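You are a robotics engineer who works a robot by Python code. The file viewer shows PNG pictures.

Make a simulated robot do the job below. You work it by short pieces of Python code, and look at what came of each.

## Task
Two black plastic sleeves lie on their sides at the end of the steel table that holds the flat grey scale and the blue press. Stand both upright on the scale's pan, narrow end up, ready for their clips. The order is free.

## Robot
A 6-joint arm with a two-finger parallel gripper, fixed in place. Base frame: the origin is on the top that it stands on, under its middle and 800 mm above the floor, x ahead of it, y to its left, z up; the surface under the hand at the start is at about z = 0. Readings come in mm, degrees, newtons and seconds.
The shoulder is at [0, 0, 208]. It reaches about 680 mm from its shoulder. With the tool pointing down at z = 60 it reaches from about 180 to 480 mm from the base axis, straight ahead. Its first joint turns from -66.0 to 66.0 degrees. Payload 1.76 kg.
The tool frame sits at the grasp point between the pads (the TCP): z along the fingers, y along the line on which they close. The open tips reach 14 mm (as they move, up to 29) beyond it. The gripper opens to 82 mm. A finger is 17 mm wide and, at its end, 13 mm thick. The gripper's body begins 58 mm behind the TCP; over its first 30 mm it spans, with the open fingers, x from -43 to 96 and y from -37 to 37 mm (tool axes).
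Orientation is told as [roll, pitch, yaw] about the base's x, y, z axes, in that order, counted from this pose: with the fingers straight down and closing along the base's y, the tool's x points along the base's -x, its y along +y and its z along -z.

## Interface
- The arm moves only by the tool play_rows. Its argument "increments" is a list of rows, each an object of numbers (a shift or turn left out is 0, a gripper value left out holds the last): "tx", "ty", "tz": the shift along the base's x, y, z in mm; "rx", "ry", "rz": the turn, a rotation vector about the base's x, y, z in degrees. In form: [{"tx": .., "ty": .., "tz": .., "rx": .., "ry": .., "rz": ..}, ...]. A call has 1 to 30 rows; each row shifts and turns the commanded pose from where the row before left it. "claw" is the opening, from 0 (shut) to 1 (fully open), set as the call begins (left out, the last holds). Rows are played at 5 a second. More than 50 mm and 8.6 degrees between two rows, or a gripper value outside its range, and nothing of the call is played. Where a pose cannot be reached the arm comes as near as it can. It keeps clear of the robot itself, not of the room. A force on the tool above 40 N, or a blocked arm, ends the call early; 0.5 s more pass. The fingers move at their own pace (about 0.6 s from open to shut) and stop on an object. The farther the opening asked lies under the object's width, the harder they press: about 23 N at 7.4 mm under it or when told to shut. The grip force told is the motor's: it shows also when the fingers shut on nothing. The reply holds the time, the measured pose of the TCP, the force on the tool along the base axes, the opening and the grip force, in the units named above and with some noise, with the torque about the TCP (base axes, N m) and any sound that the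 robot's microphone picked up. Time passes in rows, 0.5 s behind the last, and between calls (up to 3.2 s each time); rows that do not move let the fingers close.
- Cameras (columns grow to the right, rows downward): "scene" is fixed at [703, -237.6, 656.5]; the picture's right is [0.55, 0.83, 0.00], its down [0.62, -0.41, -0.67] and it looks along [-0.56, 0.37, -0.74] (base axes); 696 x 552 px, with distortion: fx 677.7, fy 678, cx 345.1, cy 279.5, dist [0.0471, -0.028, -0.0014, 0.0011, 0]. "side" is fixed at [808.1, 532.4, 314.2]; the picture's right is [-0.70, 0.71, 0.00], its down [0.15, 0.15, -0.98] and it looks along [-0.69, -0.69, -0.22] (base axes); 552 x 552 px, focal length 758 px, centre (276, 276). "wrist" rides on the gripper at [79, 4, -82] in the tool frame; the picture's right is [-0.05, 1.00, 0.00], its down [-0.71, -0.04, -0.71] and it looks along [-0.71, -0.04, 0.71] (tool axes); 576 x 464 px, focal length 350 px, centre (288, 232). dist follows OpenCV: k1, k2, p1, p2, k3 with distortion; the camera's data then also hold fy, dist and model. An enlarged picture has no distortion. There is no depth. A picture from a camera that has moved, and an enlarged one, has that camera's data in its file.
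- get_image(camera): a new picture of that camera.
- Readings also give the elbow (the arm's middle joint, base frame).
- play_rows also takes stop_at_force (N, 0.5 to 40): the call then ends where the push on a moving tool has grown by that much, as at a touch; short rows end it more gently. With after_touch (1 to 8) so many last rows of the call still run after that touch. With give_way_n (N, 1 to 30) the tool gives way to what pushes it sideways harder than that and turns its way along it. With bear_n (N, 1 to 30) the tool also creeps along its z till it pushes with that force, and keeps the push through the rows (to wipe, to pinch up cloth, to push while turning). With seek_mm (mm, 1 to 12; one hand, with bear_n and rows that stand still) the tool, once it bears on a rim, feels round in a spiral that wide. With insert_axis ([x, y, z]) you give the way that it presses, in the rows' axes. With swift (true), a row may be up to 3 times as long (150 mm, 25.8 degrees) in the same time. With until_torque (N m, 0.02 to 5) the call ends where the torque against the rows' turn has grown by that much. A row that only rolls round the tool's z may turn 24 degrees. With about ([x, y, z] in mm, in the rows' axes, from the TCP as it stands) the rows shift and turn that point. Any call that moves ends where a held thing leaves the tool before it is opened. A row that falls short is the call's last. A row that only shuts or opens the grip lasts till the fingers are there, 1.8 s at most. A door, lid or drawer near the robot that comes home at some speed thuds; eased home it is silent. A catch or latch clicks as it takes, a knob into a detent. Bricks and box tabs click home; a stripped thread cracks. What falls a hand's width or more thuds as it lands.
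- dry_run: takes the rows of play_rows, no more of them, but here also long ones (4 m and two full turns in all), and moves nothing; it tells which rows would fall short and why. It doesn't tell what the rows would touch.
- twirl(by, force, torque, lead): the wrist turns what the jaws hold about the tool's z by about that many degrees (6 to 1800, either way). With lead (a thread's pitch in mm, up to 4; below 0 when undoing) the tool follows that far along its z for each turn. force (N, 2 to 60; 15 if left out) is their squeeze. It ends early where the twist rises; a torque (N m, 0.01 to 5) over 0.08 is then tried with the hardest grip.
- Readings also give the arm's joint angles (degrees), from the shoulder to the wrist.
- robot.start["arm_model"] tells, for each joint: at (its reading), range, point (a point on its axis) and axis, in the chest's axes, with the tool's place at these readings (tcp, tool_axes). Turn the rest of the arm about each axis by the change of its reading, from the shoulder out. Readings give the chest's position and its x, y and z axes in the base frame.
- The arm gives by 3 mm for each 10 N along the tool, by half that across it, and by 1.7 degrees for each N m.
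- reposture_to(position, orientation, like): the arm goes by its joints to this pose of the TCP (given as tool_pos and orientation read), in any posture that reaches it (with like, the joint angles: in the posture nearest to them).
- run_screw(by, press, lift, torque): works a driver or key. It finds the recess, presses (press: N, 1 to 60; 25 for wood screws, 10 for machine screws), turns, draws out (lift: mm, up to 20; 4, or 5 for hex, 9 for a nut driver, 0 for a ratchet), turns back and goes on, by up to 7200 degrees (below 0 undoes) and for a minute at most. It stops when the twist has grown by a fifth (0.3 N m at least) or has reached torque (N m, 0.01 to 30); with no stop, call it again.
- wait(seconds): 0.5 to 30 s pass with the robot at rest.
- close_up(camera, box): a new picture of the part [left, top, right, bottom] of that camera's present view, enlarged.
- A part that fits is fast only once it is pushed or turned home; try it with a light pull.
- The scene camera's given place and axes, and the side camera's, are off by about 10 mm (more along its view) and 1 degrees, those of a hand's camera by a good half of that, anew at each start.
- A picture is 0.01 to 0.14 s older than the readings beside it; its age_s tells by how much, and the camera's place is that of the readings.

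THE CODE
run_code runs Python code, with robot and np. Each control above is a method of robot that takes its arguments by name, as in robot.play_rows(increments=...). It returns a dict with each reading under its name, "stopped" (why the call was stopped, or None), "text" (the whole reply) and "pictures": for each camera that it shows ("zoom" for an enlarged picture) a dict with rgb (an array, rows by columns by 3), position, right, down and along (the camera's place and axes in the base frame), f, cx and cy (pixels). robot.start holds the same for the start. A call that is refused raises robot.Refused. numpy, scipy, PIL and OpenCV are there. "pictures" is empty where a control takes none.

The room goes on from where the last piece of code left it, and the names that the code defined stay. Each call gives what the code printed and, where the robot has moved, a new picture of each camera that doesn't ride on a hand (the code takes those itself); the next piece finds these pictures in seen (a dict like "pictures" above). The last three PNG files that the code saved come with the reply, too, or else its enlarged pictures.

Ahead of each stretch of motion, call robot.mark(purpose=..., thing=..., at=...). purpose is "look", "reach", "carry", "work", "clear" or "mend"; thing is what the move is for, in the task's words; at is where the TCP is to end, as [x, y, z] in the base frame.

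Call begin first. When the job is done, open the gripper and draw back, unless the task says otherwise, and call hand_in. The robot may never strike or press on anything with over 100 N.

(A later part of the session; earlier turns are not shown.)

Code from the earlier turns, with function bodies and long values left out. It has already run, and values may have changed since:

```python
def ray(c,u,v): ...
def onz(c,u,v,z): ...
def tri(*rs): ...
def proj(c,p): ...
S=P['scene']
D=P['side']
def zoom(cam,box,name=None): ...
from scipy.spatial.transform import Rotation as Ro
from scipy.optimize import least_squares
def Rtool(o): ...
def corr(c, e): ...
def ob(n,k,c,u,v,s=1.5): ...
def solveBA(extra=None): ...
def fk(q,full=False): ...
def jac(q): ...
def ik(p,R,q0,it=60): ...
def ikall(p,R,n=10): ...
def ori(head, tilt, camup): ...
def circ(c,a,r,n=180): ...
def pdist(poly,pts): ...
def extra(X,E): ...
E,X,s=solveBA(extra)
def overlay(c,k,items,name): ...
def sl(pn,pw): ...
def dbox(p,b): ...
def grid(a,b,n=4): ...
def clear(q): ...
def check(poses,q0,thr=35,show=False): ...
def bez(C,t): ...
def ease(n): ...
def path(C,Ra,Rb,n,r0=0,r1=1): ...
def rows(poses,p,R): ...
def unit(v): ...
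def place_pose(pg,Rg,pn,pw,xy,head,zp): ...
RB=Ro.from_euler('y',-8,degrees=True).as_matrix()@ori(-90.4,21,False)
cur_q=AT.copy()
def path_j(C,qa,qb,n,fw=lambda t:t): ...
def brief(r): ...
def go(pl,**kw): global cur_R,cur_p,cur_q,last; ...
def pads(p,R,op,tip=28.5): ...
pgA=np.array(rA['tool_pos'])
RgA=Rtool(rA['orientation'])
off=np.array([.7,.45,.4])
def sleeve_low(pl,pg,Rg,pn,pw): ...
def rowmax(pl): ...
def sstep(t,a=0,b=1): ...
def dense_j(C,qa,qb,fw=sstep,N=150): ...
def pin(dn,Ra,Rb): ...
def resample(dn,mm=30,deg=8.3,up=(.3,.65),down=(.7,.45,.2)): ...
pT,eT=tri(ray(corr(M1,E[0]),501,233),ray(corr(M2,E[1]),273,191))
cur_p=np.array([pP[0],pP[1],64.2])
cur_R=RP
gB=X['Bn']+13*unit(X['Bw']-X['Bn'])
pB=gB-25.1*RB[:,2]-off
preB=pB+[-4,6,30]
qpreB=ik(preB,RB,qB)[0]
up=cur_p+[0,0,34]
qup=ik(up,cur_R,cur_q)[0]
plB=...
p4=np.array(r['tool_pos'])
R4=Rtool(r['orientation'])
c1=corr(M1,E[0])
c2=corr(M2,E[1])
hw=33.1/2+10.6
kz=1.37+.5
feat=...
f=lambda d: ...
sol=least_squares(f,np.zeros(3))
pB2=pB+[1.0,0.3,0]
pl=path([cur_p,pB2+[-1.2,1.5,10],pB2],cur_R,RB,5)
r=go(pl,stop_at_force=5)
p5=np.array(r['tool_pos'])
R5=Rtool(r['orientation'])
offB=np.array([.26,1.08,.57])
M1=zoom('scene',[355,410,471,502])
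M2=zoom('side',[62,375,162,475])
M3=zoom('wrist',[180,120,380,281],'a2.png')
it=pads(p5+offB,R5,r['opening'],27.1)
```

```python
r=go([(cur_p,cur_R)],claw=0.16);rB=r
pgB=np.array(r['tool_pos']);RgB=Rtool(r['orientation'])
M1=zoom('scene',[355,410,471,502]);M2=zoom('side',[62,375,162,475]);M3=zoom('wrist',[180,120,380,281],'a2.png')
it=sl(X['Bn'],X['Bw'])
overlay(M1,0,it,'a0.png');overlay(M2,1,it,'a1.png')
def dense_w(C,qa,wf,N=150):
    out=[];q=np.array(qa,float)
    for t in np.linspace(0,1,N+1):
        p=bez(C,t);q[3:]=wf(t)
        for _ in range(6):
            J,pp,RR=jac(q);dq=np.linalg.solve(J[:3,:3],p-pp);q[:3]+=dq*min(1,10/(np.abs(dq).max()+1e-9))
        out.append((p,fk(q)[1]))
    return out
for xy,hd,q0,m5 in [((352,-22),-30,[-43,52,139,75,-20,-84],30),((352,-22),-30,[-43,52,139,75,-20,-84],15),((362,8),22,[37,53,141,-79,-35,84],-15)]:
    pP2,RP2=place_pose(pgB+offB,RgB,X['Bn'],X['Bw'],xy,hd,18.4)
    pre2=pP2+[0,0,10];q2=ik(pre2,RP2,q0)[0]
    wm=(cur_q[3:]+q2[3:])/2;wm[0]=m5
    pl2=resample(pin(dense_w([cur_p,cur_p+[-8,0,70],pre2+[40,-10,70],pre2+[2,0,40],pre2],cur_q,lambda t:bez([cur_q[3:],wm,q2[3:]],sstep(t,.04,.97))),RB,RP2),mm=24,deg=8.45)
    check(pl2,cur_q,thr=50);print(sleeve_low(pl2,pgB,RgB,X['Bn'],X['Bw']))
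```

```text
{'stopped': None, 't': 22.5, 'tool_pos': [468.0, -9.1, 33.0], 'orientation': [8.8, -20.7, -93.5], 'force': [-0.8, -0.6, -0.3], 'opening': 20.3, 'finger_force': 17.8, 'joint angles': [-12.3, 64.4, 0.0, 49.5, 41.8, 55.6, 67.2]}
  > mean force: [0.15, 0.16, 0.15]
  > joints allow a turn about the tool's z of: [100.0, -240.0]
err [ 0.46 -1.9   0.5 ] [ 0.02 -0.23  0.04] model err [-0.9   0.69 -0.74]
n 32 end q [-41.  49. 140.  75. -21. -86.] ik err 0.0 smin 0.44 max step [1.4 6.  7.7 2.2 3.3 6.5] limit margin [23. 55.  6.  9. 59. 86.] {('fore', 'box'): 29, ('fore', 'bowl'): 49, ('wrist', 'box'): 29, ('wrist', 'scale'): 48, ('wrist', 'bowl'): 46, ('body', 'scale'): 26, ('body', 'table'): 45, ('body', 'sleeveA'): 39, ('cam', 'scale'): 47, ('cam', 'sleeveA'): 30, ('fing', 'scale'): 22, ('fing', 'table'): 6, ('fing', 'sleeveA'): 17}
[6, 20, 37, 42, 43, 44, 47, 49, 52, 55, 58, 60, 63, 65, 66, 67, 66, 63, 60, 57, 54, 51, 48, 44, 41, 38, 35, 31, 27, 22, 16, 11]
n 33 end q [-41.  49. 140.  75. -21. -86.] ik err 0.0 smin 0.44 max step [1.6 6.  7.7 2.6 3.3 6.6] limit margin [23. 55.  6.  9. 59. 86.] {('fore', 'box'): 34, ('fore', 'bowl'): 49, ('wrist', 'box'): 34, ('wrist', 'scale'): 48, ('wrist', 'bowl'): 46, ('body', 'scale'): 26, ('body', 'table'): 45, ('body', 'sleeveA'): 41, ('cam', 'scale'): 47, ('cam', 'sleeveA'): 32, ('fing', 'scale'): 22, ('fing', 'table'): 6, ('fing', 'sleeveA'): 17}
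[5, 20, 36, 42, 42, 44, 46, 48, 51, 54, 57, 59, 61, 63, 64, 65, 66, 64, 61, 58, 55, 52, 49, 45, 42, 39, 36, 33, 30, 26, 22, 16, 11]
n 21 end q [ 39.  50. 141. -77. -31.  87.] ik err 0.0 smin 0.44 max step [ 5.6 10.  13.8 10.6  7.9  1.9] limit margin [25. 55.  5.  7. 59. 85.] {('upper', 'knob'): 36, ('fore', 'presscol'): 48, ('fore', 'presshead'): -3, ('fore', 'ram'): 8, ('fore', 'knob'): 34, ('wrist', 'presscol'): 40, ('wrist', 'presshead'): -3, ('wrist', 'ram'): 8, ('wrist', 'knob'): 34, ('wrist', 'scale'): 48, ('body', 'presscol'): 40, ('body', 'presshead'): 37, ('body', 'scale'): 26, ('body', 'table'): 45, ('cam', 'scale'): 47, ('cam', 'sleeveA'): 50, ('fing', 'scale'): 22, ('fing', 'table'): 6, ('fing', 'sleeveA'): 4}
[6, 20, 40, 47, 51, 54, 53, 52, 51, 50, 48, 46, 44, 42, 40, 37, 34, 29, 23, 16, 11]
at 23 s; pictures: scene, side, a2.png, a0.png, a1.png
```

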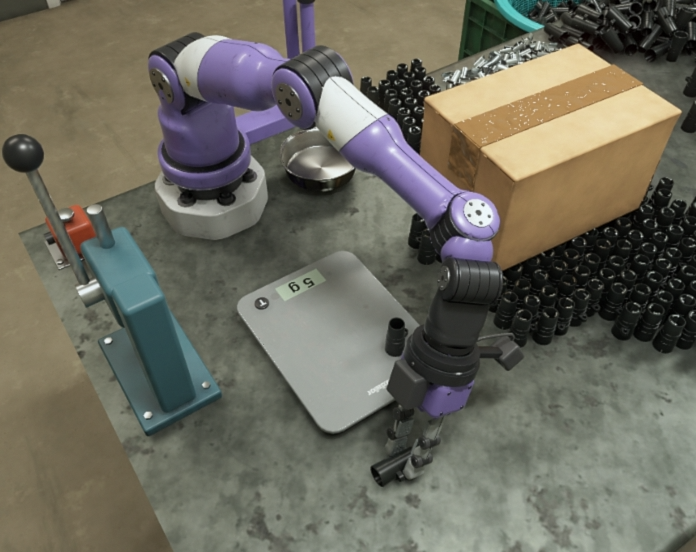

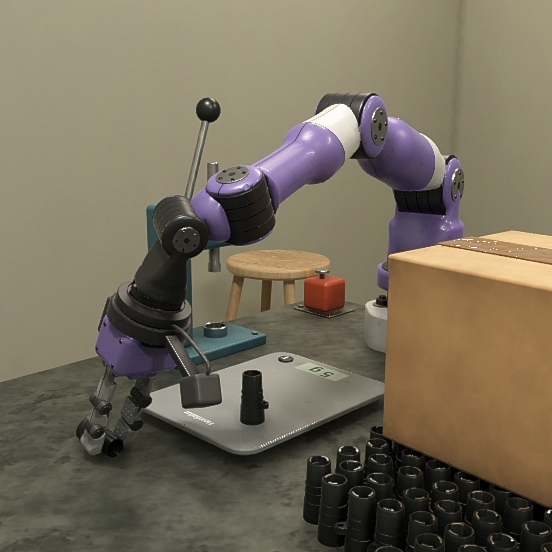

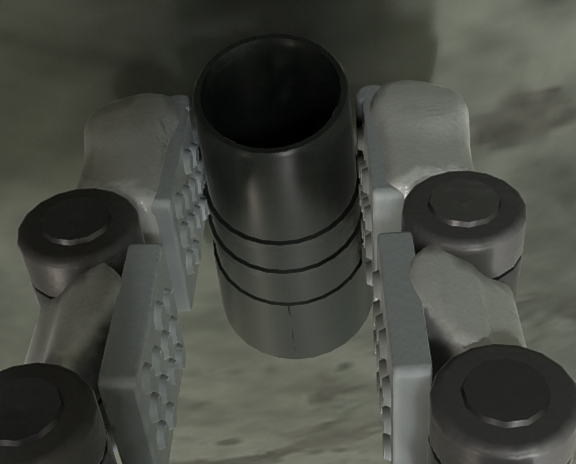

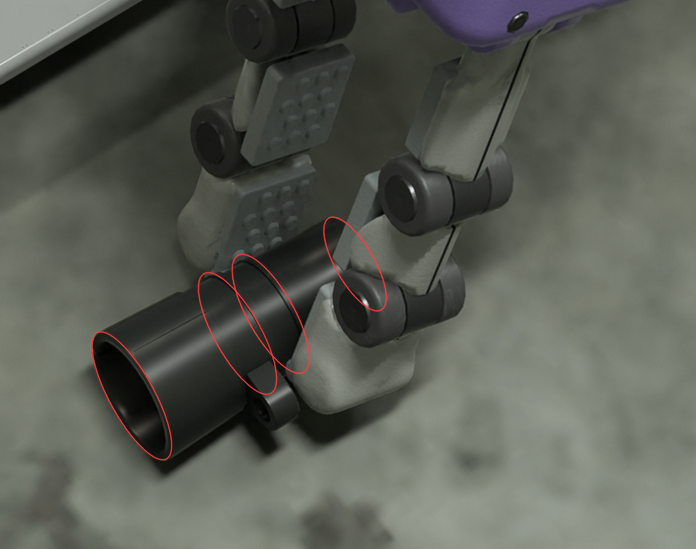

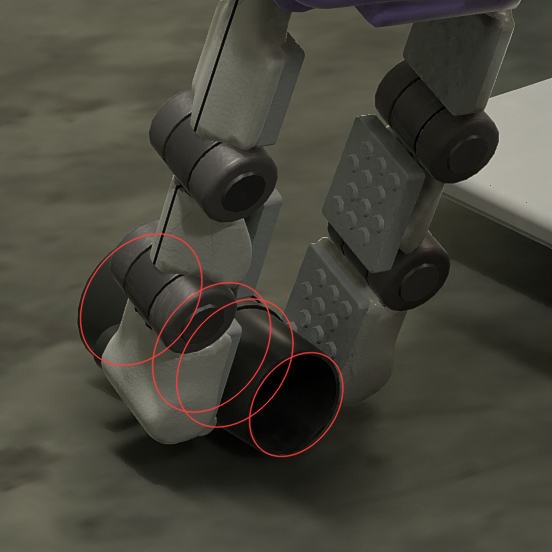

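```python
pP2,RP2=place_pose(pgB+offB,RgB,X['Bn'],X['Bw'],(355,-22),-30,18.4)
pre2=pP2+[0,0,9];q2=ik(pre2,RP2,[-43,52,139,75,-20,-84])[0]
wm=(cur_q[3:]+q2[3:])/2;wm[0]=18;qs=cur_q.copy()
pl2=resample(pin(dense_w([cur_p,cur_p+[-8,0,70],pre2+[40,-12,70],pre2+[2,0,36],pre2],qs,lambda t:bez([qs[3:],wm,q2[3:]],sstep(t,.03,.97))),RB,RP2),mm=24,deg=8.5,up=(.3,.7),down=(.65,.3))
check(pl2,cur_q,thr=45);print(sleeve_low(pl2,pgB,RgB,X['Bn'],X['Bw']))
rw=rowmax(pl2);d=robot.dry_run(increments=rw[:30])['text'];print(d)
d2=robot.dry_run(increments=rows(pl2[1::2]+[(pP2-[0,0,3],RP2)],cur_p,cur_R))['text'];print(d2)
if d.startswith('every row') and d2.startswith('every row'):
    robot.mark(purpose='carry',thing='second black plastic sleeve',at=[float(v) for v in np.round(pP2,1)])
    r=go(pl2[:30]);r6=r
    c=proj(corr(S,E[0]),[355,-22,55]);M1=zoom('scene',[int(c[0]-58),int(c[1]-46),int(c[0]+58),int(c[1]+46)])
    c=proj(corr(D,E[1]),[355,-22,55]);M2=zoom('side',[int(c[0]-45),int(c[1]-55),int(c[0]+75),int(c[1]+65)])
    M3=zoom('wrist',[180,120,380,281],'a2.png')
    p2=np.array(r['tool_pos']);R2=Rtool(r['orientation'])
    tf=lambda x:R2@RgB.T@(x-pgB-offB)+p2
    it=sl(tf(X['Bn']),tf(X['Bw']));print(tf(X['Bn']),tf(X['Bw']))
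    overlay(M1,0,it,'a0.png');overlay(M2,1,it,'a1.png')
```

```text
n 32 end q [-41.  50. 139.  75. -21. -87.] ik err 0.0 smin 0.44 max step [1.5 5.8 7.5 2.5 3.3 6.6] limit margin [23. 55.  7.  9. 59. 85.] {('fore', 'box'): 33, ('wrist', 'box'): 33, ('body', 'scale'): 25, ('body', 'table'): 44, ('body', 'sleeveA'): 36, ('cam', 'sleeveA'): 30, ('fing', 'scale'): 22, ('fing', 'table'): 6, ('fing', 'sleeveA'): 15}
[5, 21, 36, 42, 42, 44, 45, 48, 50, 53, 56, 58, 60, 62, 63, 64, 64, 61, 58, 55, 52, 49, 46, 42, 39, 36, 33, 30, 27, 22, 17, 10]
mm [7, 16, 17, 12, 10, 8, 8, 7, 7, 6, 6, 6, 5, 5, 5, 4, 4, 4, 4, 4, 4, 4, 3, 3, 3, 4, 4, 4, 5, 6, 7, 7] deg [0.2, 2.2, 7.5, 8.1, 8.2, 8.2, 8.2, 8.2, 8.2, 8.2, 8.2, 8.2, 8.2, 8.2, 8.2, 8.2, 8.2, 8.2, 8.2, 8.2, 8.2, 8.2, 8.2, 8.2, 8.2, 8.2, 8.2, 8.2, 8.2, 8.2, 5.3, 1.3]
every row is in reach
every row is in reach
{'stopped': 'stopped in row 8: the held thing left the tool; the commanded pose is now the measured one', 't': 24.4, 'tool_pos': [422.9, -13.4, 99.0], 'orientation': [-5.5, -29.5, -40.8], 'force': [0.1, 1.4, -0.5], 'opening': 11.4, 'finger_force': 0.0, 'joint angles': [-14.5, 35.8, 0.0, 88.3, 35.2, 37.2, 30.6]}
  > joints allow a turn about the tool's z of: [140.0, -200.0]
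  > stopped in row 8: the held thing left the tool; the commanded pose is now the measured one
err [86.9  -2.05 17.95] [ 109.63  -83.74 -112.72] model err [ 0.52 -0.08 -1.  ]
[419.71 -15.07  73.95] [453.71 -45.72  83.9 ]
at 24 s; pictures: scene, side, a2.png, a0.png, a1.png
```

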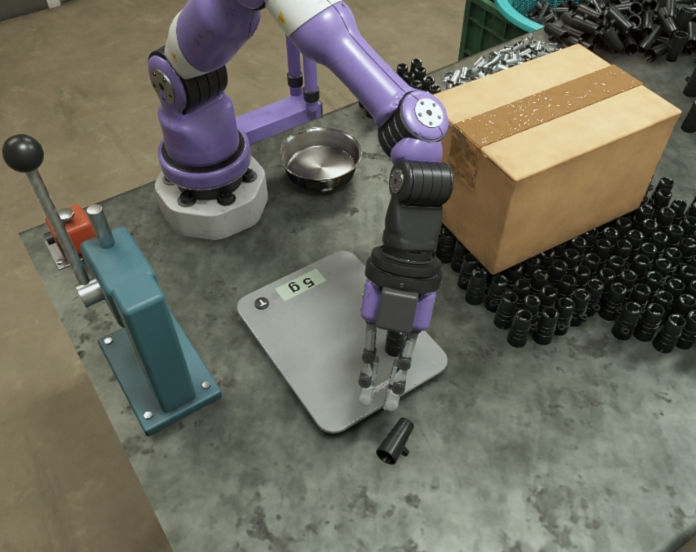

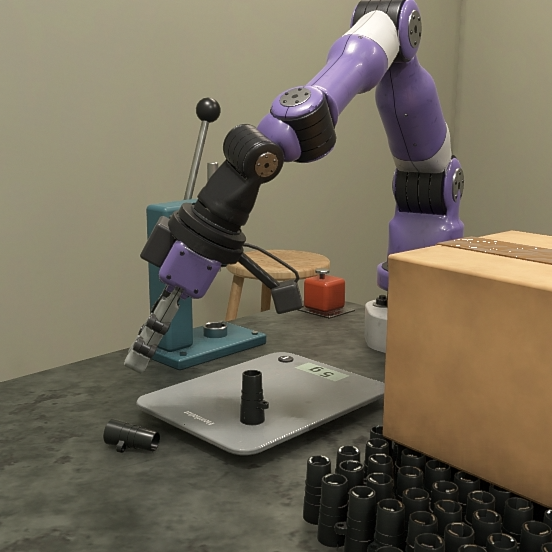

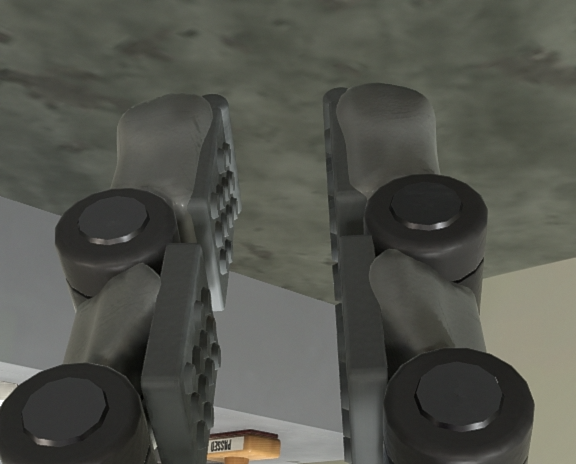

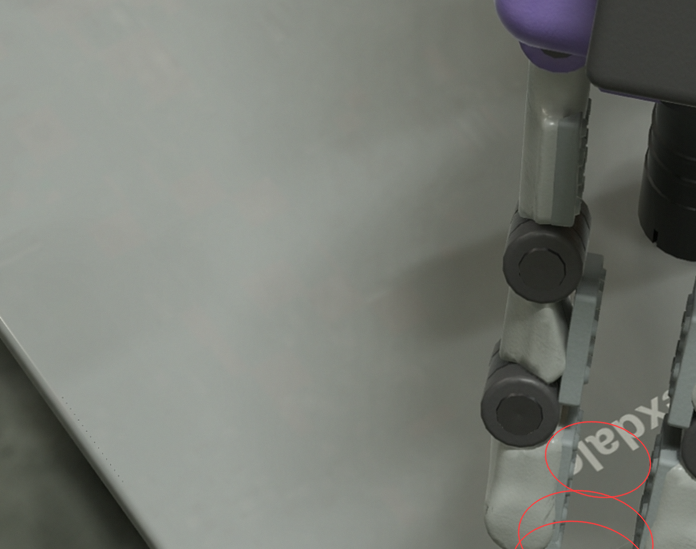

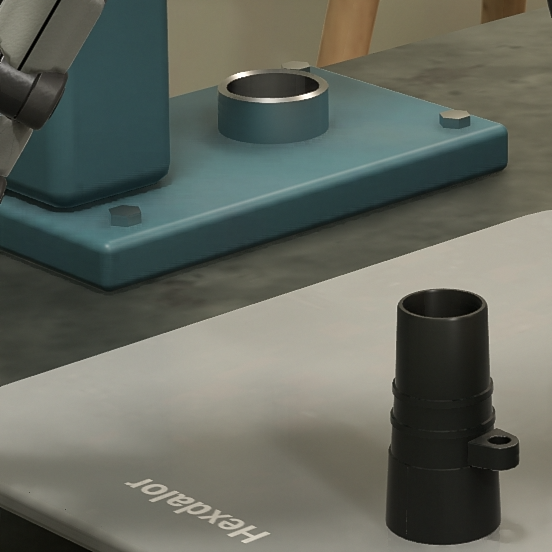

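```python
K3=zoom('scene',[352,405,440,474],'a0.png');K4=zoom('side',[88,392,180,484],'a1.png')
W2=robot.get_image(camera='wrist')['pictures']['wrist']
K5=zoom('wrist',[150,0,390,193],'a2.png')
```

```text
at 24 s; pictures: a0.png, a1.png, a2.png
```

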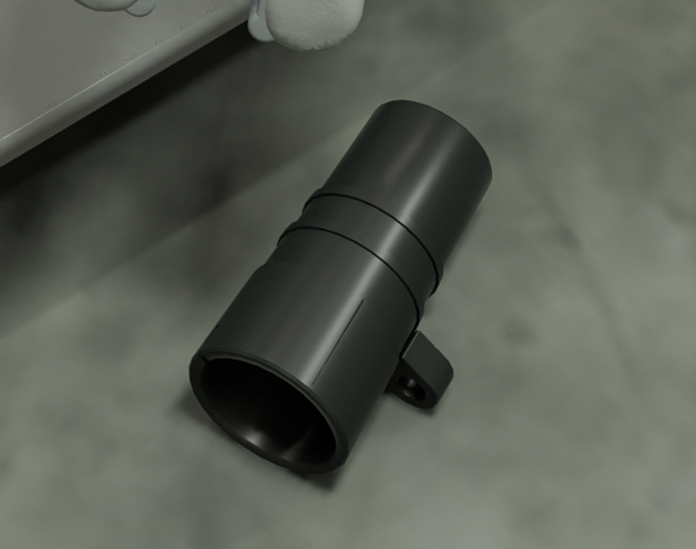

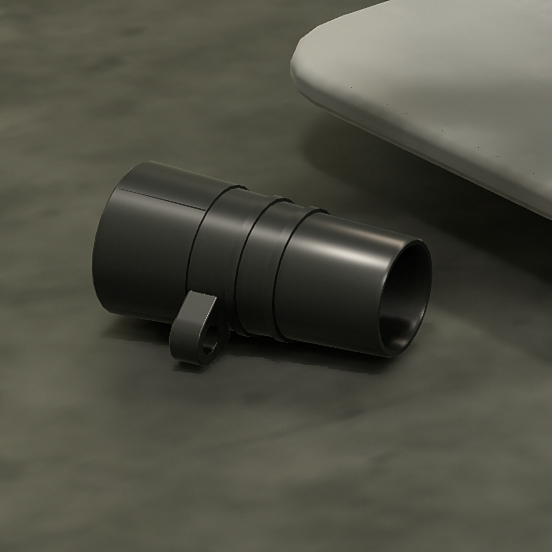

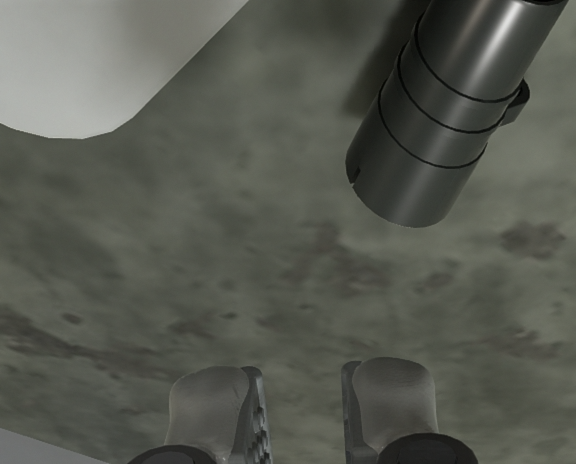

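```python
def fit_sleeve(arcs,n0,w0):
    def f(x):
        pn,pw=x[:3],x[3:];a=pw-pn
        r=[pdist(proj(corr(c,E[k]),circ((pn,pw)[w],a,X['rad'][w])),pts)/1.5 for w,k,c,pts in arcs]
        return np.concatenate(r+[[(np.linalg.norm(a)-X['rad'][2])/.1]])
    s=least_squares(f,np.r_[n0,w0]);return s.x[:3],s.x[3:],s.cost
n0=tri(ray(corr(K3,E[0]),433,150),ray(corr(K4,E[1]),405,298))[0];w0=tri(ray(corr(K3,E[0]),268,410),ray(corr(K4,E[1]),128,238))[0]
Cn,Cw,cost=fit_sleeve([(0,0,K3,[(380,108),(400,100),(430,105),(465,127),(487,155),(491,180)]),(1,0,K3,[(190,372),(197,402),(228,440),(270,465),(310,474),(338,465)]),
(0,1,K4,[(418,239),(430,252),(431,290),(420,330),(402,353),(388,358)]),(1,1,K4,[(146,162),(122,178),(102,215),(93,260),(98,298),(110,312)])],n0,w0)
aC=unit(Cw-Cn);hC=np.degrees(np.arctan2(aC[1],aC[0]));print(Cn,Cw,cost,hC,np.degrees(np.arcsin(aC[2])))
overlay(K3,0,sl(Cn,Cw),'a0.png');overlay(K4,1,sl(Cn,Cw),'a1.png')
gC=Cn+14*aC
for al in (10,15,18,20,22,25,28,30):
    for be in (0,2,4):
        h=np.array([aC[0],aC[1],0]);R=Ro.from_rotvec(unit(h)*np.radians(be)).as_matrix()@ori(hC,al,False)
        q,e=ik(gC-23*R[:,2],R,[-10,60,40,40,60,50],100)
        print(al,be,np.round(q),round(e,1),round(np.linalg.svd(jac(q)[0])[1][-1],2))
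# where the rings sat in the tool frame in the two earlier grips
for nm,pg,Rg in(('A',pgA+off,RgA),('B',pgB+offB,RgB)):
    a=unit(X[nm+'w']-X[nm+'n']);print(nm,[Rg.T@(X[nm+'n']+s_*a-pg) for s_ in (6,12,18.5)],'low pad corner z',[(pg+Rg@np.array([7.5,s_*11,28.4]))[2] for s_ in(-1,1)])
```

```text
[438.1   11.94   9.13] [458.23 -30.42  11.96] 7.417279658575081 -64.5758326436732 3.4482199078989897
10 0 [-7. 54. 65. 17. 56. 56.] 0.0 0.89
10 2 [-6. 52. 69. 15. 53. 59.] 0.0 0.98
10 4 [-5. 50. 73. 12. 49. 60.] 0.0 1.05
15 0 [-10.  53.  68.  24.  52.  54.] 0.0 0.88
15 2 [-9. 51. 72. 21. 49. 57.] 0.0 0.97
15 4 [-9. 49. 75. 19. 46. 59.] 0.0 1.05
18 0 [-12.  53.  69.  28.  50.  54.] 0.0 0.88
18 2 [-11.  51.  73.  25.  47.  56.] 0.0 0.97
18 4 [-10.  49.  76.  23.  43.  58.] 0.0 1.05
20 0 [-13.  53.  70.  30.  48.  53.] 0.0 0.88
20 2 [-12.  51.  73.  28.  45.  56.] 0.0 0.97
20 4 [-12.  50.  77.  25.  42.  58.] 0.0 1.05
22 0 [-14.  54.  70.  32.  47.  53.] 0.0 0.88
22 2 [-13.  52.  74.  30.  44.  56.] 0.0 0.97
22 4 [-13.  50.  77.  28.  41.  58.] 0.0 1.04
25 0 [-16.  54.  71.  36.  45.  52.] 0.0 0.88
25 2 [-15.  52.  75.  33.  42.  55.] 0.0 0.96
25 4 [-15.  50.  78.  31.  39.  58.] 0.0 1.04
28 0 [-17.  55.  71.  39.  43.  52.] 0.0 0.87
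28 2 [-17.  53.  75.  37.  40.  55.] 0.0 0.96
28 4 [-17.  51.  78.  35.  37.  58.] 0.0 1.03
30 0 [-19.  55.  72.  41.  41.  52.] 0.0 0.87
30 2 [-18.  53.  75.  39.  38.  55.] 0.0 0.95
30 4 [-18.  51.  78.  37.  36.  58.] 0.0 1.03
A [array([ 5.  , -0.08, 21.43]), array([-0.37, -0.09, 24.11]), array([-6.19, -0.1 , 27.01])] low pad corner z [np.float64(2.0548785325219434), np.float64(2.0548785325219434)]
B [array([ 7.76, -1.26, 23.16]), array([ 2.03, -1.21, 24.94]), array([-4.17, -1.16, 26.87])] low pad corner z [np.float64(3.0908536399761317), np.float64(6.239266761751345)]
at 24 s; pictures: a0.png, a1.png
```

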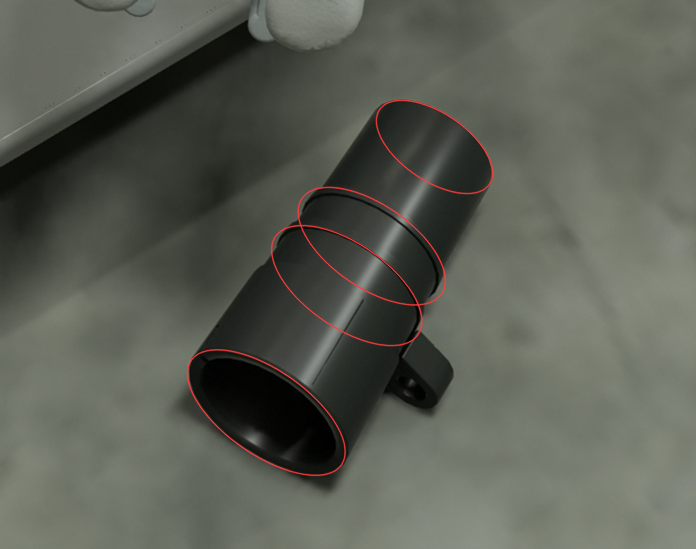

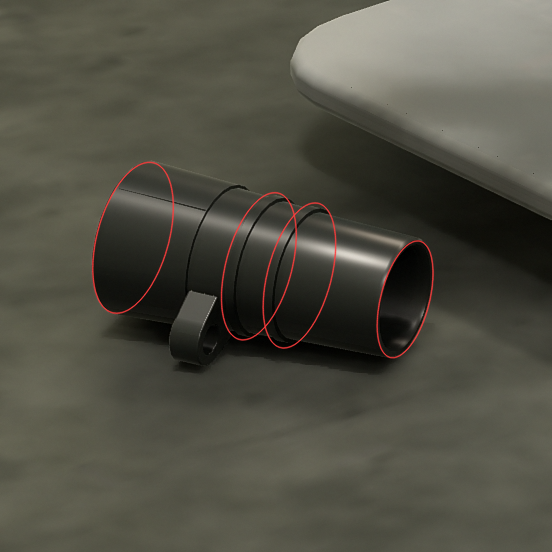

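```python
c1=corr(K3,E[0]);c2=corr(K4,E[1])
for z in (12,14,16,18.4): print(z,[onz(c1,*p,z) for p in((0,166),(245,22))],'top edge',[onz(c1,*p,z) for p in((0,140),(200,22))],[onz(c2,*p,z) for p in((310,98),(550,214))],[onz(c2,*p,z) for p in((330,88),(550,192))])
def finger_pts(op):
    kz=np.interp(op,[19,28,33,36.8],[3.1,2.5,1.9,1.4]);out=[]
    t=np.linspace(0,2*np.pi,24)
    for s_ in(-1,1):
        for x in(-9.3,0,9.3):
            for z in (kz,kz-26): out.append(np.stack([x+0*t,s_*(op/2+10.6)+7*np.cos(t),z+7*np.sin(t)],1))
        out.append(grid((-8.5,s_*op/2,kz+4),(8.5,s_*(op/2+14.5),kz+25.3),6))
    return np.vstack(out)
for al in (19,21,23):
    for s_ in (13,15):
        for op in (28,31,34):
            R=ori(hC,al,False);g=Cn+s_*aC;d=(g[2]-.9-7.5*np.sin(np.radians(al)))/np.cos(np.radians(al));p=g-(28.4-d)*R[:,2]
            F=finger_pts(op)@R.T+p
            print(al,s_,op,'depth %.1f'%d,'ring',R.T@(Cn+18.5*aC-p),'lead s %.1f'%((p+R@[-8.5,0,28.4]-Cn)@aC),'gap %.1f'%dbox(F,((190,-70,8),(408.5,99,18.4))).min())
```

```text
12 [array([409.59, -39.24,  12.  ]), array([409.75,   0.82,  12.  ])] top edge [array([406.34, -37.07,  12.  ]), array([406.36,  -4.29,  12.  ])] [array([407.44, -55.87,  12.  ]), array([407.64,   8.46,  12.  ])] [array([402.63, -56.99,  12.  ]), array([402.54,   1.93,  12.  ])]
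14 [array([410.53, -39.86,  14.  ]), array([410.68,   0.08,  14.  ])] top edge [array([407.28, -37.7 ,  14.  ]), array([407.3 ,  -5.02,  14.  ])] [array([410.13, -51.9 ,  14.  ]), array([410.33,  11.99,  14.  ])] [array([405.36, -53.02,  14.  ]), array([405.26,   5.51,  14.  ])]
16 [array([411.46, -40.48,  16.  ]), array([411.61,  -0.67,  16.  ])] top edge [array([408.22, -38.32,  16.  ]), array([408.24,  -5.75,  16.  ])] [array([412.82, -47.94,  16.  ]), array([413.02,  15.53,  16.  ])] [array([408.08, -49.05,  16.  ]), array([407.99,   9.09,  16.  ])]
18.4 [array([412.57, -41.23,  18.4 ]), array([412.73,  -1.57,  18.4 ])] top edge [array([409.35, -39.08,  18.4 ]), array([409.37,  -6.63,  18.4 ])] [array([416.05, -43.18,  18.4 ]), array([416.25,  19.77,  18.4 ])] [array([411.35, -44.28,  18.4 ]), array([411.26,  13.38,  18.4 ])]
19 13 28 depth 7.0 ring [-5.3  -0.   22.92] lead s 23.1 gap 3.2
19 13 31 depth 7.0 ring [-5.3  -0.   22.92] lead s 23.1 gap 2.6
19 13 34 depth 7.0 ring [-5.3  -0.   22.92] lead s 23.1 gap 1.7
19 15 28 depth 7.1 ring [-3.37 -0.   22.26] lead s 25.1 gap 3.8
19 15 31 depth 7.1 ring [-3.37 -0.   22.26] lead s 25.1 gap 3.1
19 15 34 depth 7.1 ring [-3.37 -0.   22.26] lead s 25.1 gap 2.4
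21 13 28 depth 6.8 ring [-5.24 -0.   23.28] lead s 23.1 gap 2.8
21 13 31 depth 6.8 ring [-5.24 -0.   23.28] lead s 23.1 gap 2.3
21 13 34 depth 6.8 ring [-5.24 -0.   23.28] lead s 23.1 gap 1.5
21 15 28 depth 6.9 ring [-3.34 -0.   22.55] lead s 25.2 gap 3.5
21 15 31 depth 6.9 ring [-3.34 -0.   22.55] lead s 25.2 gap 2.7
21 15 34 depth 6.9 ring [-3.34 -0.   22.55] lead s 25.2 gap 2.1
23 13 28 depth 6.6 ring [-5.18 -0.   23.63] lead s 23.2 gap 2.4
23 13 31 depth 6.6 ring [-5.18 -0.   23.63] lead s 23.2 gap 2.0
23 13 34 depth 6.6 ring [-5.18 -0.   23.63] lead s 23.2 gap 1.2
23 15 28 depth 6.7 ring [-3.3  -0.   22.83] lead s 25.3 gap 3.2
23 15 31 depth 6.7 ring [-3.3  -0.   22.83] lead s 25.3 gap 2.3
23 15 34 depth 6.7 ring [-3.3  -0.   22.83] lead s 25.3 gap 1.7
at 24 s; pictures: none, as the robot has not moved
```

```python
al=21.5
RC=ori(hC,al,False);gC=Cn+12.7*aC;d=(gC[2]-.9-7.5*np.sin(np.radians(al)))/np.cos(np.radians(al));pC=gC-(28.4-d)*RC[:,2]   # where the cameras should see the TCP
preC=pC+[1.5,0,24];qC=ik(pC,RC,cur_q)[0];qpreC=ik(preC,RC,cur_q)[0]
pl=resample(pin(dense_j([cur_p,preC+[2,-4,30],preC],cur_q,qpreC),cur_R,RC),mm=14,deg=7)
check(pl+[(pC,RC)],cur_q,thr=50);rw=rowmax(pl);d_=robot.dry_run(increments=rw)['text'];print(d_)
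q=cur_q;cl=[]
for p,R in pl+[(pC,RC)]:
    q=ik(p,R,q)[0];cl.append(round(clear(q)[('cam','sleeveA')]))
print(cl)
if min(cl)>10 and d_.startswith('every'):
    robot.mark(purpose='mend',thing='second black plastic sleeve, which slipped from the fingers',at=[float(v) for v in np.round(pC,1)])
    r=go(pl,claw=0.36);r7=r;p7=np.array(r['tool_pos']);R7=Rtool(r['orientation'])
    M1=zoom('scene',[350,375,466,467]);M2=zoom('side',[98,365,198,465]);M3=zoom('wrist',[180,70,380,241],'a2.png')
    it=pads(p7,R7,r['opening'],27.6)
    overlay(M1,0,it,'a0.png');overlay(M2,1,it,'a1.png')
```

```text
n 9 end q [-14.  54.  70.  32.  47.  53.] ik err 0.0 smin 0.81 max step [0.3 3.1 4.4 2.6 3.4 4.7] limit margin [ 49.  64.  59.  49.  65. 119.] {('body', 'sleeveA'): 13, ('cam', 'stock'): 42, ('cam', 'scale'): 30, ('cam', 'table'): 49, ('cam', 'sleeveA'): 13, ('fing', 'scale'): 0, ('fing', 'table'): 1, ('fing', 'sleeveA'): 37}
mm [4, 8, 10, 9, 9, 8, 6, 3] deg [0.2, 2.0, 5.4, 5.8, 5.7, 3.3, 1.1, 0.2]
every row is in reach
[33, 31, 28, 25, 25, 23, 20, 19, 13]
{'stopped': None, 't': 26.2, 'tool_pos': [441.0, 6.2, 52.5], 'orientation': [0.0, -21.9, -64.5], 'force': [-0.4, 0.4, -0.2], 'opening': 29.7, 'finger_force': 0.0, 'joint angles': [-14.1, 51.5, 0.0, 68.5, 34.6, 50.2, 49.9]}
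  > joints allow a turn about the tool's z of: [120.0, -220.0]
err [-0.63 -1.47 -1.57] [-0.36 -0.17  0.08] model err [0.85 1.62 0.21]
at 26 s; pictures: scene, side, a2.png, a0.png, a1.png
```

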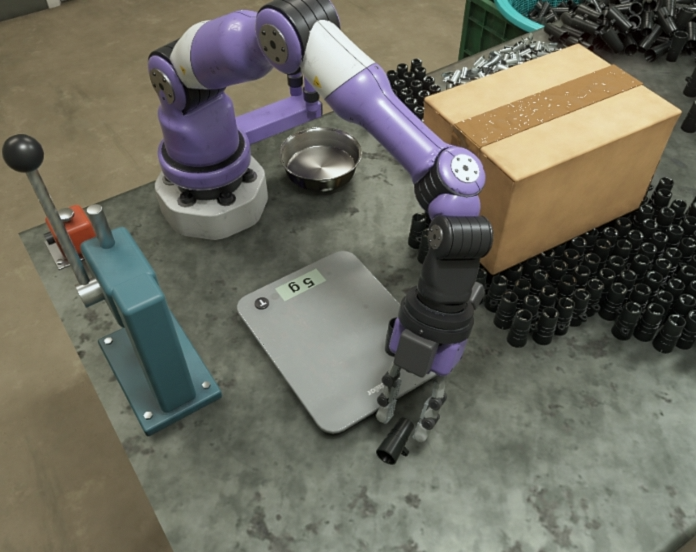

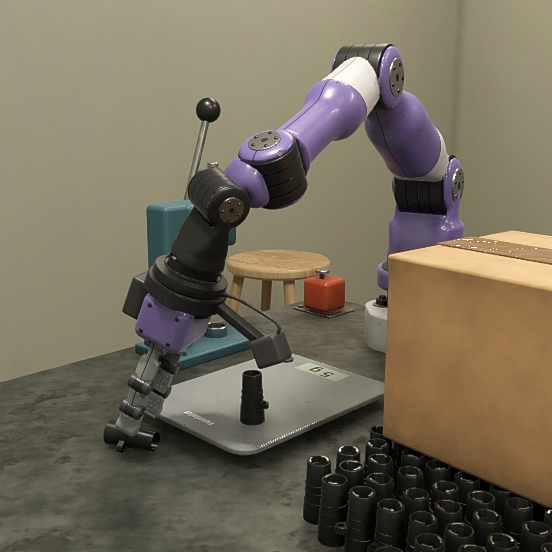

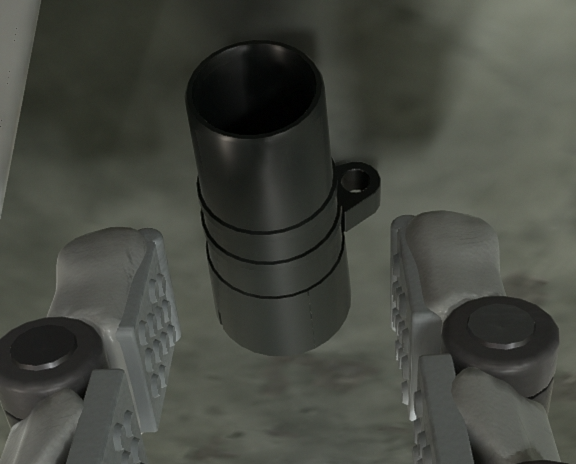

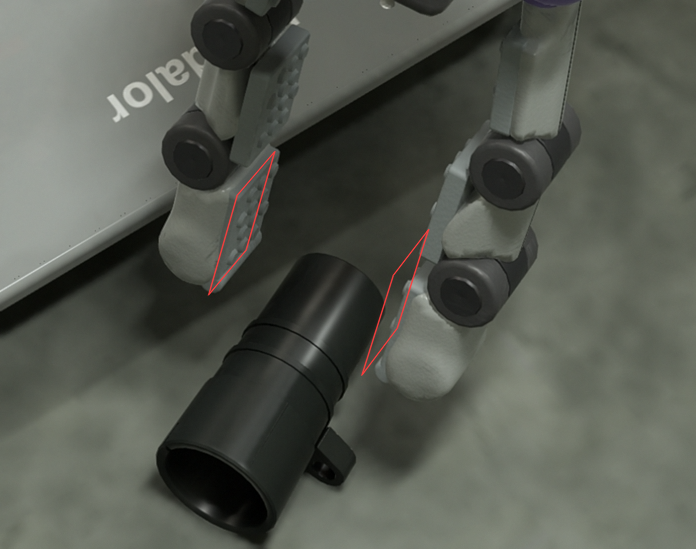

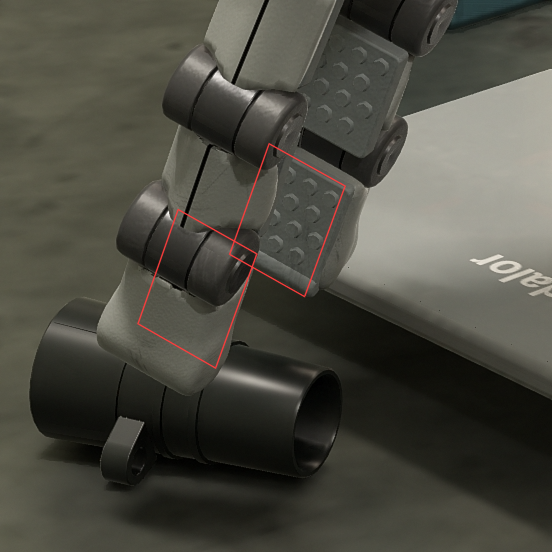

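```python
c1=corr(M1,E[0]);c2=corr(M2,E[1])
hw=29.7/2+10.6;kz=2.3
feat=[(c1,(-9.3,-hw,kz),(192,160)),(c1,(-9.3,hw,kz),(460,296)),(c2,(9.3,hw,kz),(241,269)),(c2,(9.3,-hw,kz),(395,153)),(c2,(0,-15.6,15.9),(291,211))]
f=lambda d:np.concatenate([proj(c,p7+d+R7@np.array(x))-uv for c,x,uv in feat])
sol=least_squares(f,np.zeros(3));print(sol.x,sol.fun);offC=sol.x
print('to go',pC-p7-offC,'model',fk(cur_q)[0]-p7)
N1=zoom('side',[200,290,330,430]);N2=zoom('scene',[370,260,510,380])
def boxl(a,b,p,R):
    V=grid(a,b,2)@R.T+p
    return [V[[i,j]] for i in range(8) for j in range(i) if bin(i^j).count('1')==1]
it=boxl((30,-25,-125),(96,30,-58),p7+offC,R7)+boxl((-43,-37,-150),(40,37,-58),p7+offC,R7)
overlay(N1,1,it,'a0.png');overlay(N2,0,it,'a1.png')
print('standing sleeve top in tool frame at grasp',RC.T@(pT-pC))
```

```text
[0.72 1.51 0.81] [-1.14 -4.25 -0.1  -2.82 -1.44 -0.05 -4.42 -0.13  0.12  4.21]
to go [ -1.59  -0.05 -23.24] model [0.85 1.62 0.21]
standing sleeve top in tool frame at grasp [ 59.75 -54.75 -60.8 ]
at 26 s; pictures: a0.png, a1.png
```

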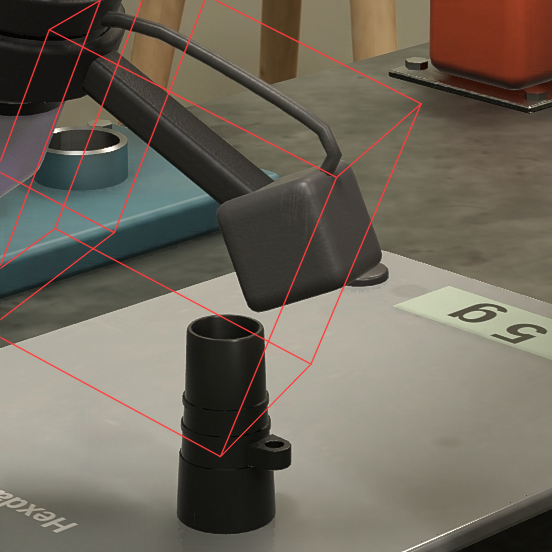

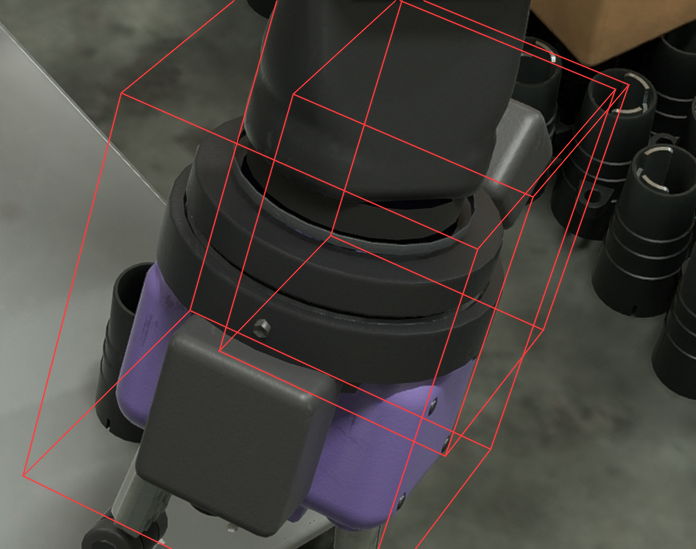

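```python
tgt=cur_p+[-1.8,-.1,-23.2]
pl=path([cur_p,tgt+[.6,0,9],tgt],cur_R,cur_R,5)
r=go(pl,stop_at_force=4)
if not r['stopped']:
    r=go([(cur_p,cur_R)],claw=0.16)
rC=r;pgC=np.array(r['tool_pos']);RgC=Rtool(r['orientation'])
M1=zoom('scene',[350,385,466,477],'a0.png');M2=zoom('side',[98,375,198,475],'a1.png');M3=zoom('wrist',[180,120,380,281],'a2.png')
```

```text
{'stopped': None, 't': 27.6, 'tool_pos': [439.7, 8.6, 29.6], 'orientation': [0.0, -21.9, -64.4], 'force': [-0.1, 0.7, -0.4], 'opening': 29.7, 'finger_force': 0.0, 'joint angles': [-14.0, 53.6, 0.0, 70.3, 32.1, 46.8, 53.1]}
  > joints allow a turn about the tool's z of: [120.0, -220.0]
err [-0.13  1.03 -1.27] [-0.36 -0.17  0.18] model err [ 0.47 -0.09  0.45]
{'stopped': None, 't': 28.5, 'tool_pos': [439.8, 8.7, 29.6], 'orientation': [0.0, -21.9, -64.4], 'force': [0.1, -0.5, 0.3], 'opening': 20.5, 'finger_force': 18.3, 'joint angles': [-14.0, 53.6, 0.0, 70.3, 32.1, 46.8, 53.1]}
  > mean force: [-0.04, 0.05, 0.03]
  > joints allow a turn about the tool's z of: [120.0, -220.0]
err [-0.03  1.13 -1.27] [-0.36 -0.17  0.18] model err [ 0.37 -0.19  0.45]
at 29 s; pictures: scene, side, a0.png, a1.png, a2.png
```

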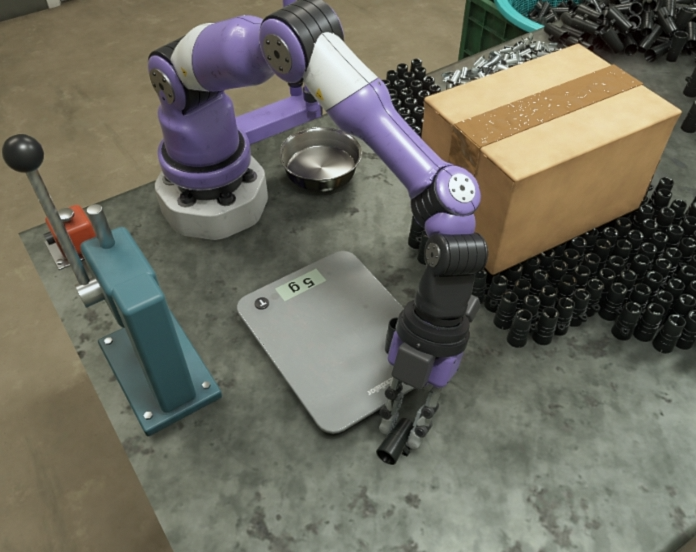

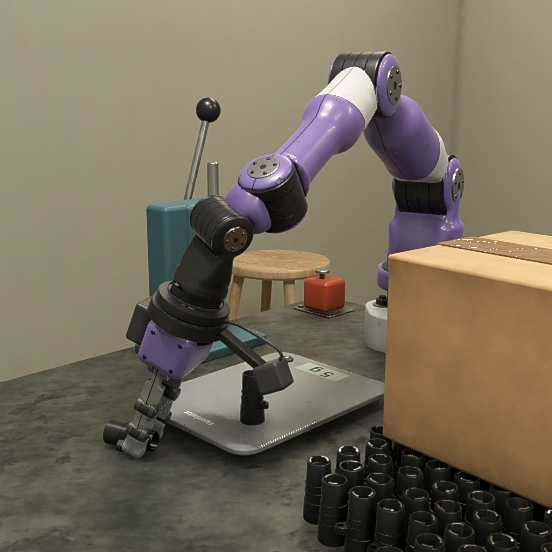

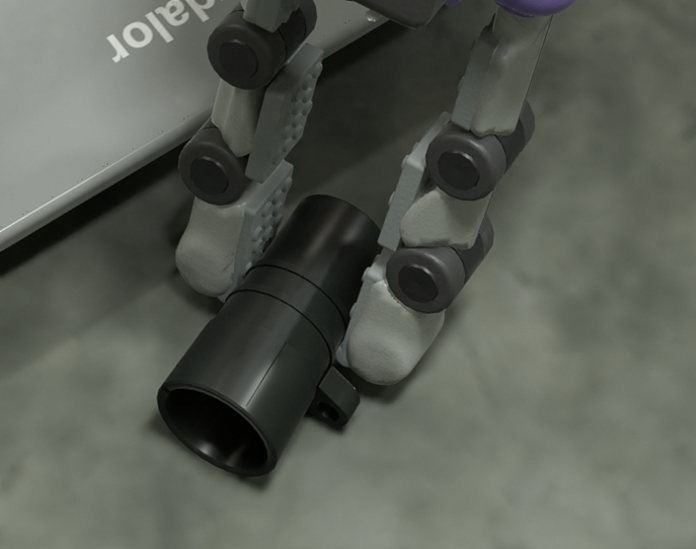

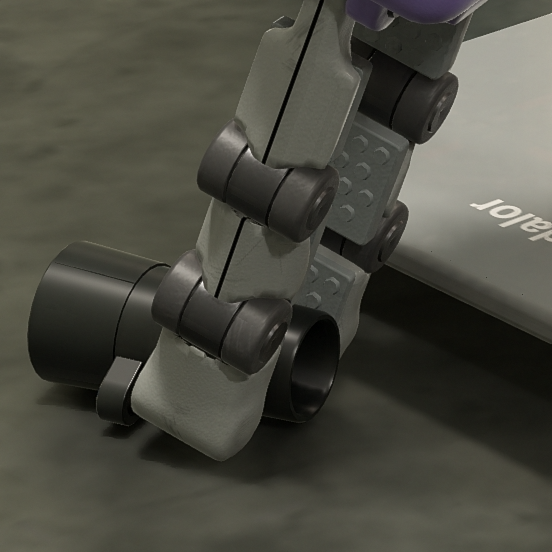

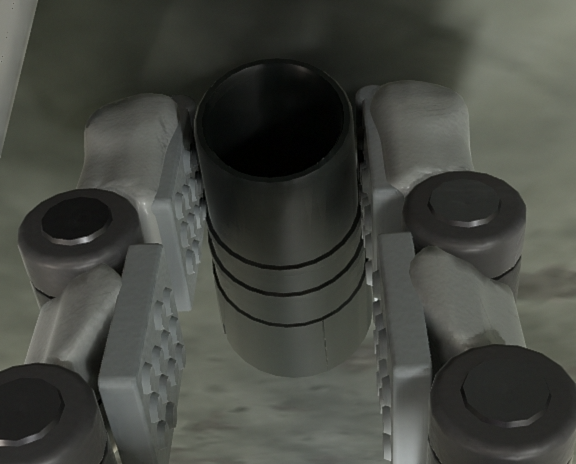

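```python
WC=M3;offC=np.array([.3,-.3,.9])
pP2,RP2=place_pose(pgC+offC,RgC,Cn,Cw,(353,-22),-30,18.4)
# the commanded frame lies about 1 mm under my book-keeping since the stop: shift the books
cur_p=cur_p+[0,0,-1.1];cur_R=Ro.from_rotvec(np.radians([-.3,-.1,.1])).as_matrix()@cur_R
pre2=pP2+[0,0,9];q2=ik(pre2,RP2,[-43,52,139,75,-20,-84])[0]
qs=ik(cur_p,cur_R,cur_q)[0];wm=(qs[3:]+q2[3:])/2;wm[0]=22
pl2=resample(pin(dense_w([cur_p,cur_p+[4,-4,75],pre2+[45,-14,62],pre2+[2,0,30],pre2],qs,lambda t:bez([qs[3:],wm,q2[3:]],sstep(t,.04,.98))),cur_R,RP2),mm=20,deg=8.5,up=(.3,.7),down=(.65,.3))
check(pl2,cur_q,thr=45);print(sleeve_low(pl2,pgC,RgC,Cn,Cw))
q=cur_q;cl=[]
for p,R in pl2+[(pP2,RP2)]:
    q=ik(p,R,q)[0];c=clear(q);cl.append([round(c[k]) for k in (('cam','sleeveA'),('body','sleeveA'),('fing','sleeveA'),('wrist','box'))])
print(np.array(cl).T,q)
rw=rowmax(pl2)
print(robot.dry_run(increments=rw[:30])['text'])
```

```text
n 29 end q [-40.  48. 139.  73. -21. -90.] ik err 0.0 smin 0.89 max step [1.5 5.  5.4 2.6 3.4 7.1] limit margin [24. 66.  7. 11. 68. 82.] {('fore', 'box'): 36, ('wrist', 'box'): 36, ('body', 'scale'): 28, ('body', 'sleeveA'): 14, ('cam', 'stock'): 45, ('cam', 'scale'): 35, ('cam', 'sleeveA'): 12, ('fing', 'scale'): 0, ('fing', 'table'): 6, ('fing', 'sleeveA'): 15}
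[5, 19, 28, 35, 40, 45, 49, 53, 56, 58, 60, 62, 62, 62, 60, 57, 54, 50, 46, 42, 39, 35, 32, 29, 26, 22, 19, 14, 9]
[[ 12  12  20  26  30  32  34  41  47  52  56  60  63  67  72  77  82  87
   92  96  99  99  97  93  88  81  74  68  63  56]
 [ 14  23  39  50  55  58  56  55  53  52  53  56  57  57  54  50  42  38
   38  41  42  42  41  37  35  37  43  45  44  42]
 [ 39  44  54  61  64  62  58  50  42  36  32  31  32  30  31  33  34  38
   44  50  52  53  50  45  38  29  20  16  15  14]
 [ 75  82  93 101 106 108 109 108 106 104 100  96  91  85  79  72  65  59
   52  46  41  38  36  36  37  39  42  44  44  43]] [-39.64  50.49 138.17  73.52 -21.96 -88.08]
mm [6, 14, 18, 13, 10, 8, 7, 6, 6, 5, 5, 5, 4, 4, 4, 4, 4, 4, 4, 4, 4, 4, 4, 4, 4, 5, 6, 6, 5] deg [0.5, 1.0, 5.4, 8.0, 8.3, 8.4, 8.4, 8.4, 8.4, 8.4, 8.4, 8.4, 8.5, 8.5, 8.5, 8.5, 8.5, 8.5, 8.5, 8.5, 8.5, 8.5, 8.5, 8.5, 8.5, 8.5, 8.4, 5.4, 1.5]
every row is in reach
at 29 s; pictures: scene, side
```

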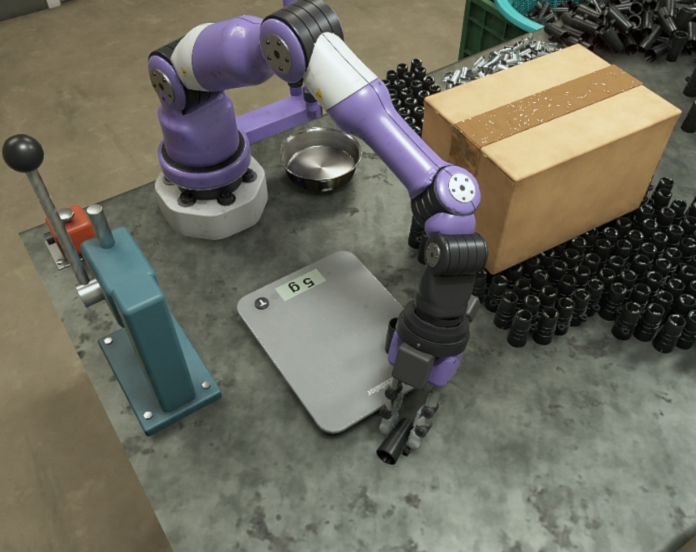

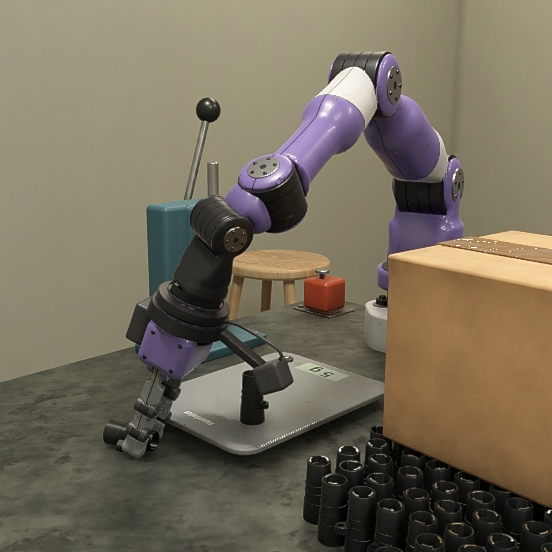

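```python
robot.mark(purpose='carry',thing='second black plastic sleeve',at=[float(v) for v in np.round(pP2,1)])
r=go(pl2);r8=r
c=proj(corr(S,E[0]),[353,-22,50]);M1=zoom('scene',[int(c[0]-58),int(c[1]-46),int(c[0]+58),int(c[1]+46)])
c=proj(corr(D,E[1]),[353,-22,50]);M2=zoom('side',[int(c[0]-45),int(c[1]-55),int(c[0]+75),int(c[1]+65)])
M3=zoom('wrist',[180,120,380,281],'a2.png')
p2=np.array(r['tool_pos']);R2=Rtool(r['orientation'])
tf=lambda x:R2@RgC.T@(x-pgC-offC)+p2
it=sl(tf(Cn),tf(Cw));print(tf(Cn),tf(Cw))
overlay(M1,0,it,'a0.png');overlay(M2,1,it,'a1.png')
```

```text
{'stopped': None, 't': 34.8, 'tool_pos': [335.4, -10.9, 69.9], 'orientation': [-0.6, 71.9, 149.5], 'force': [0.9, -0.1, -0.6], 'opening': 20.5, 'finger_force': 18.1, 'joint angles': [-39.6, 48.1, 0.0, 138.8, 73.2, -21.5, -89.4]}
  > joints allow a turn about the tool's z of: [260.0, -80.0]
err [0.82 0.83 0.85] [ 0.14 -0.49  0.01] model err [ 0.31 -0.36 -1.26]
[353.77 -21.18  75.37] [354.17 -21.07  28.38]
at 35 s; pictures: scene, side, a2.png, a0.png, a1.png
```

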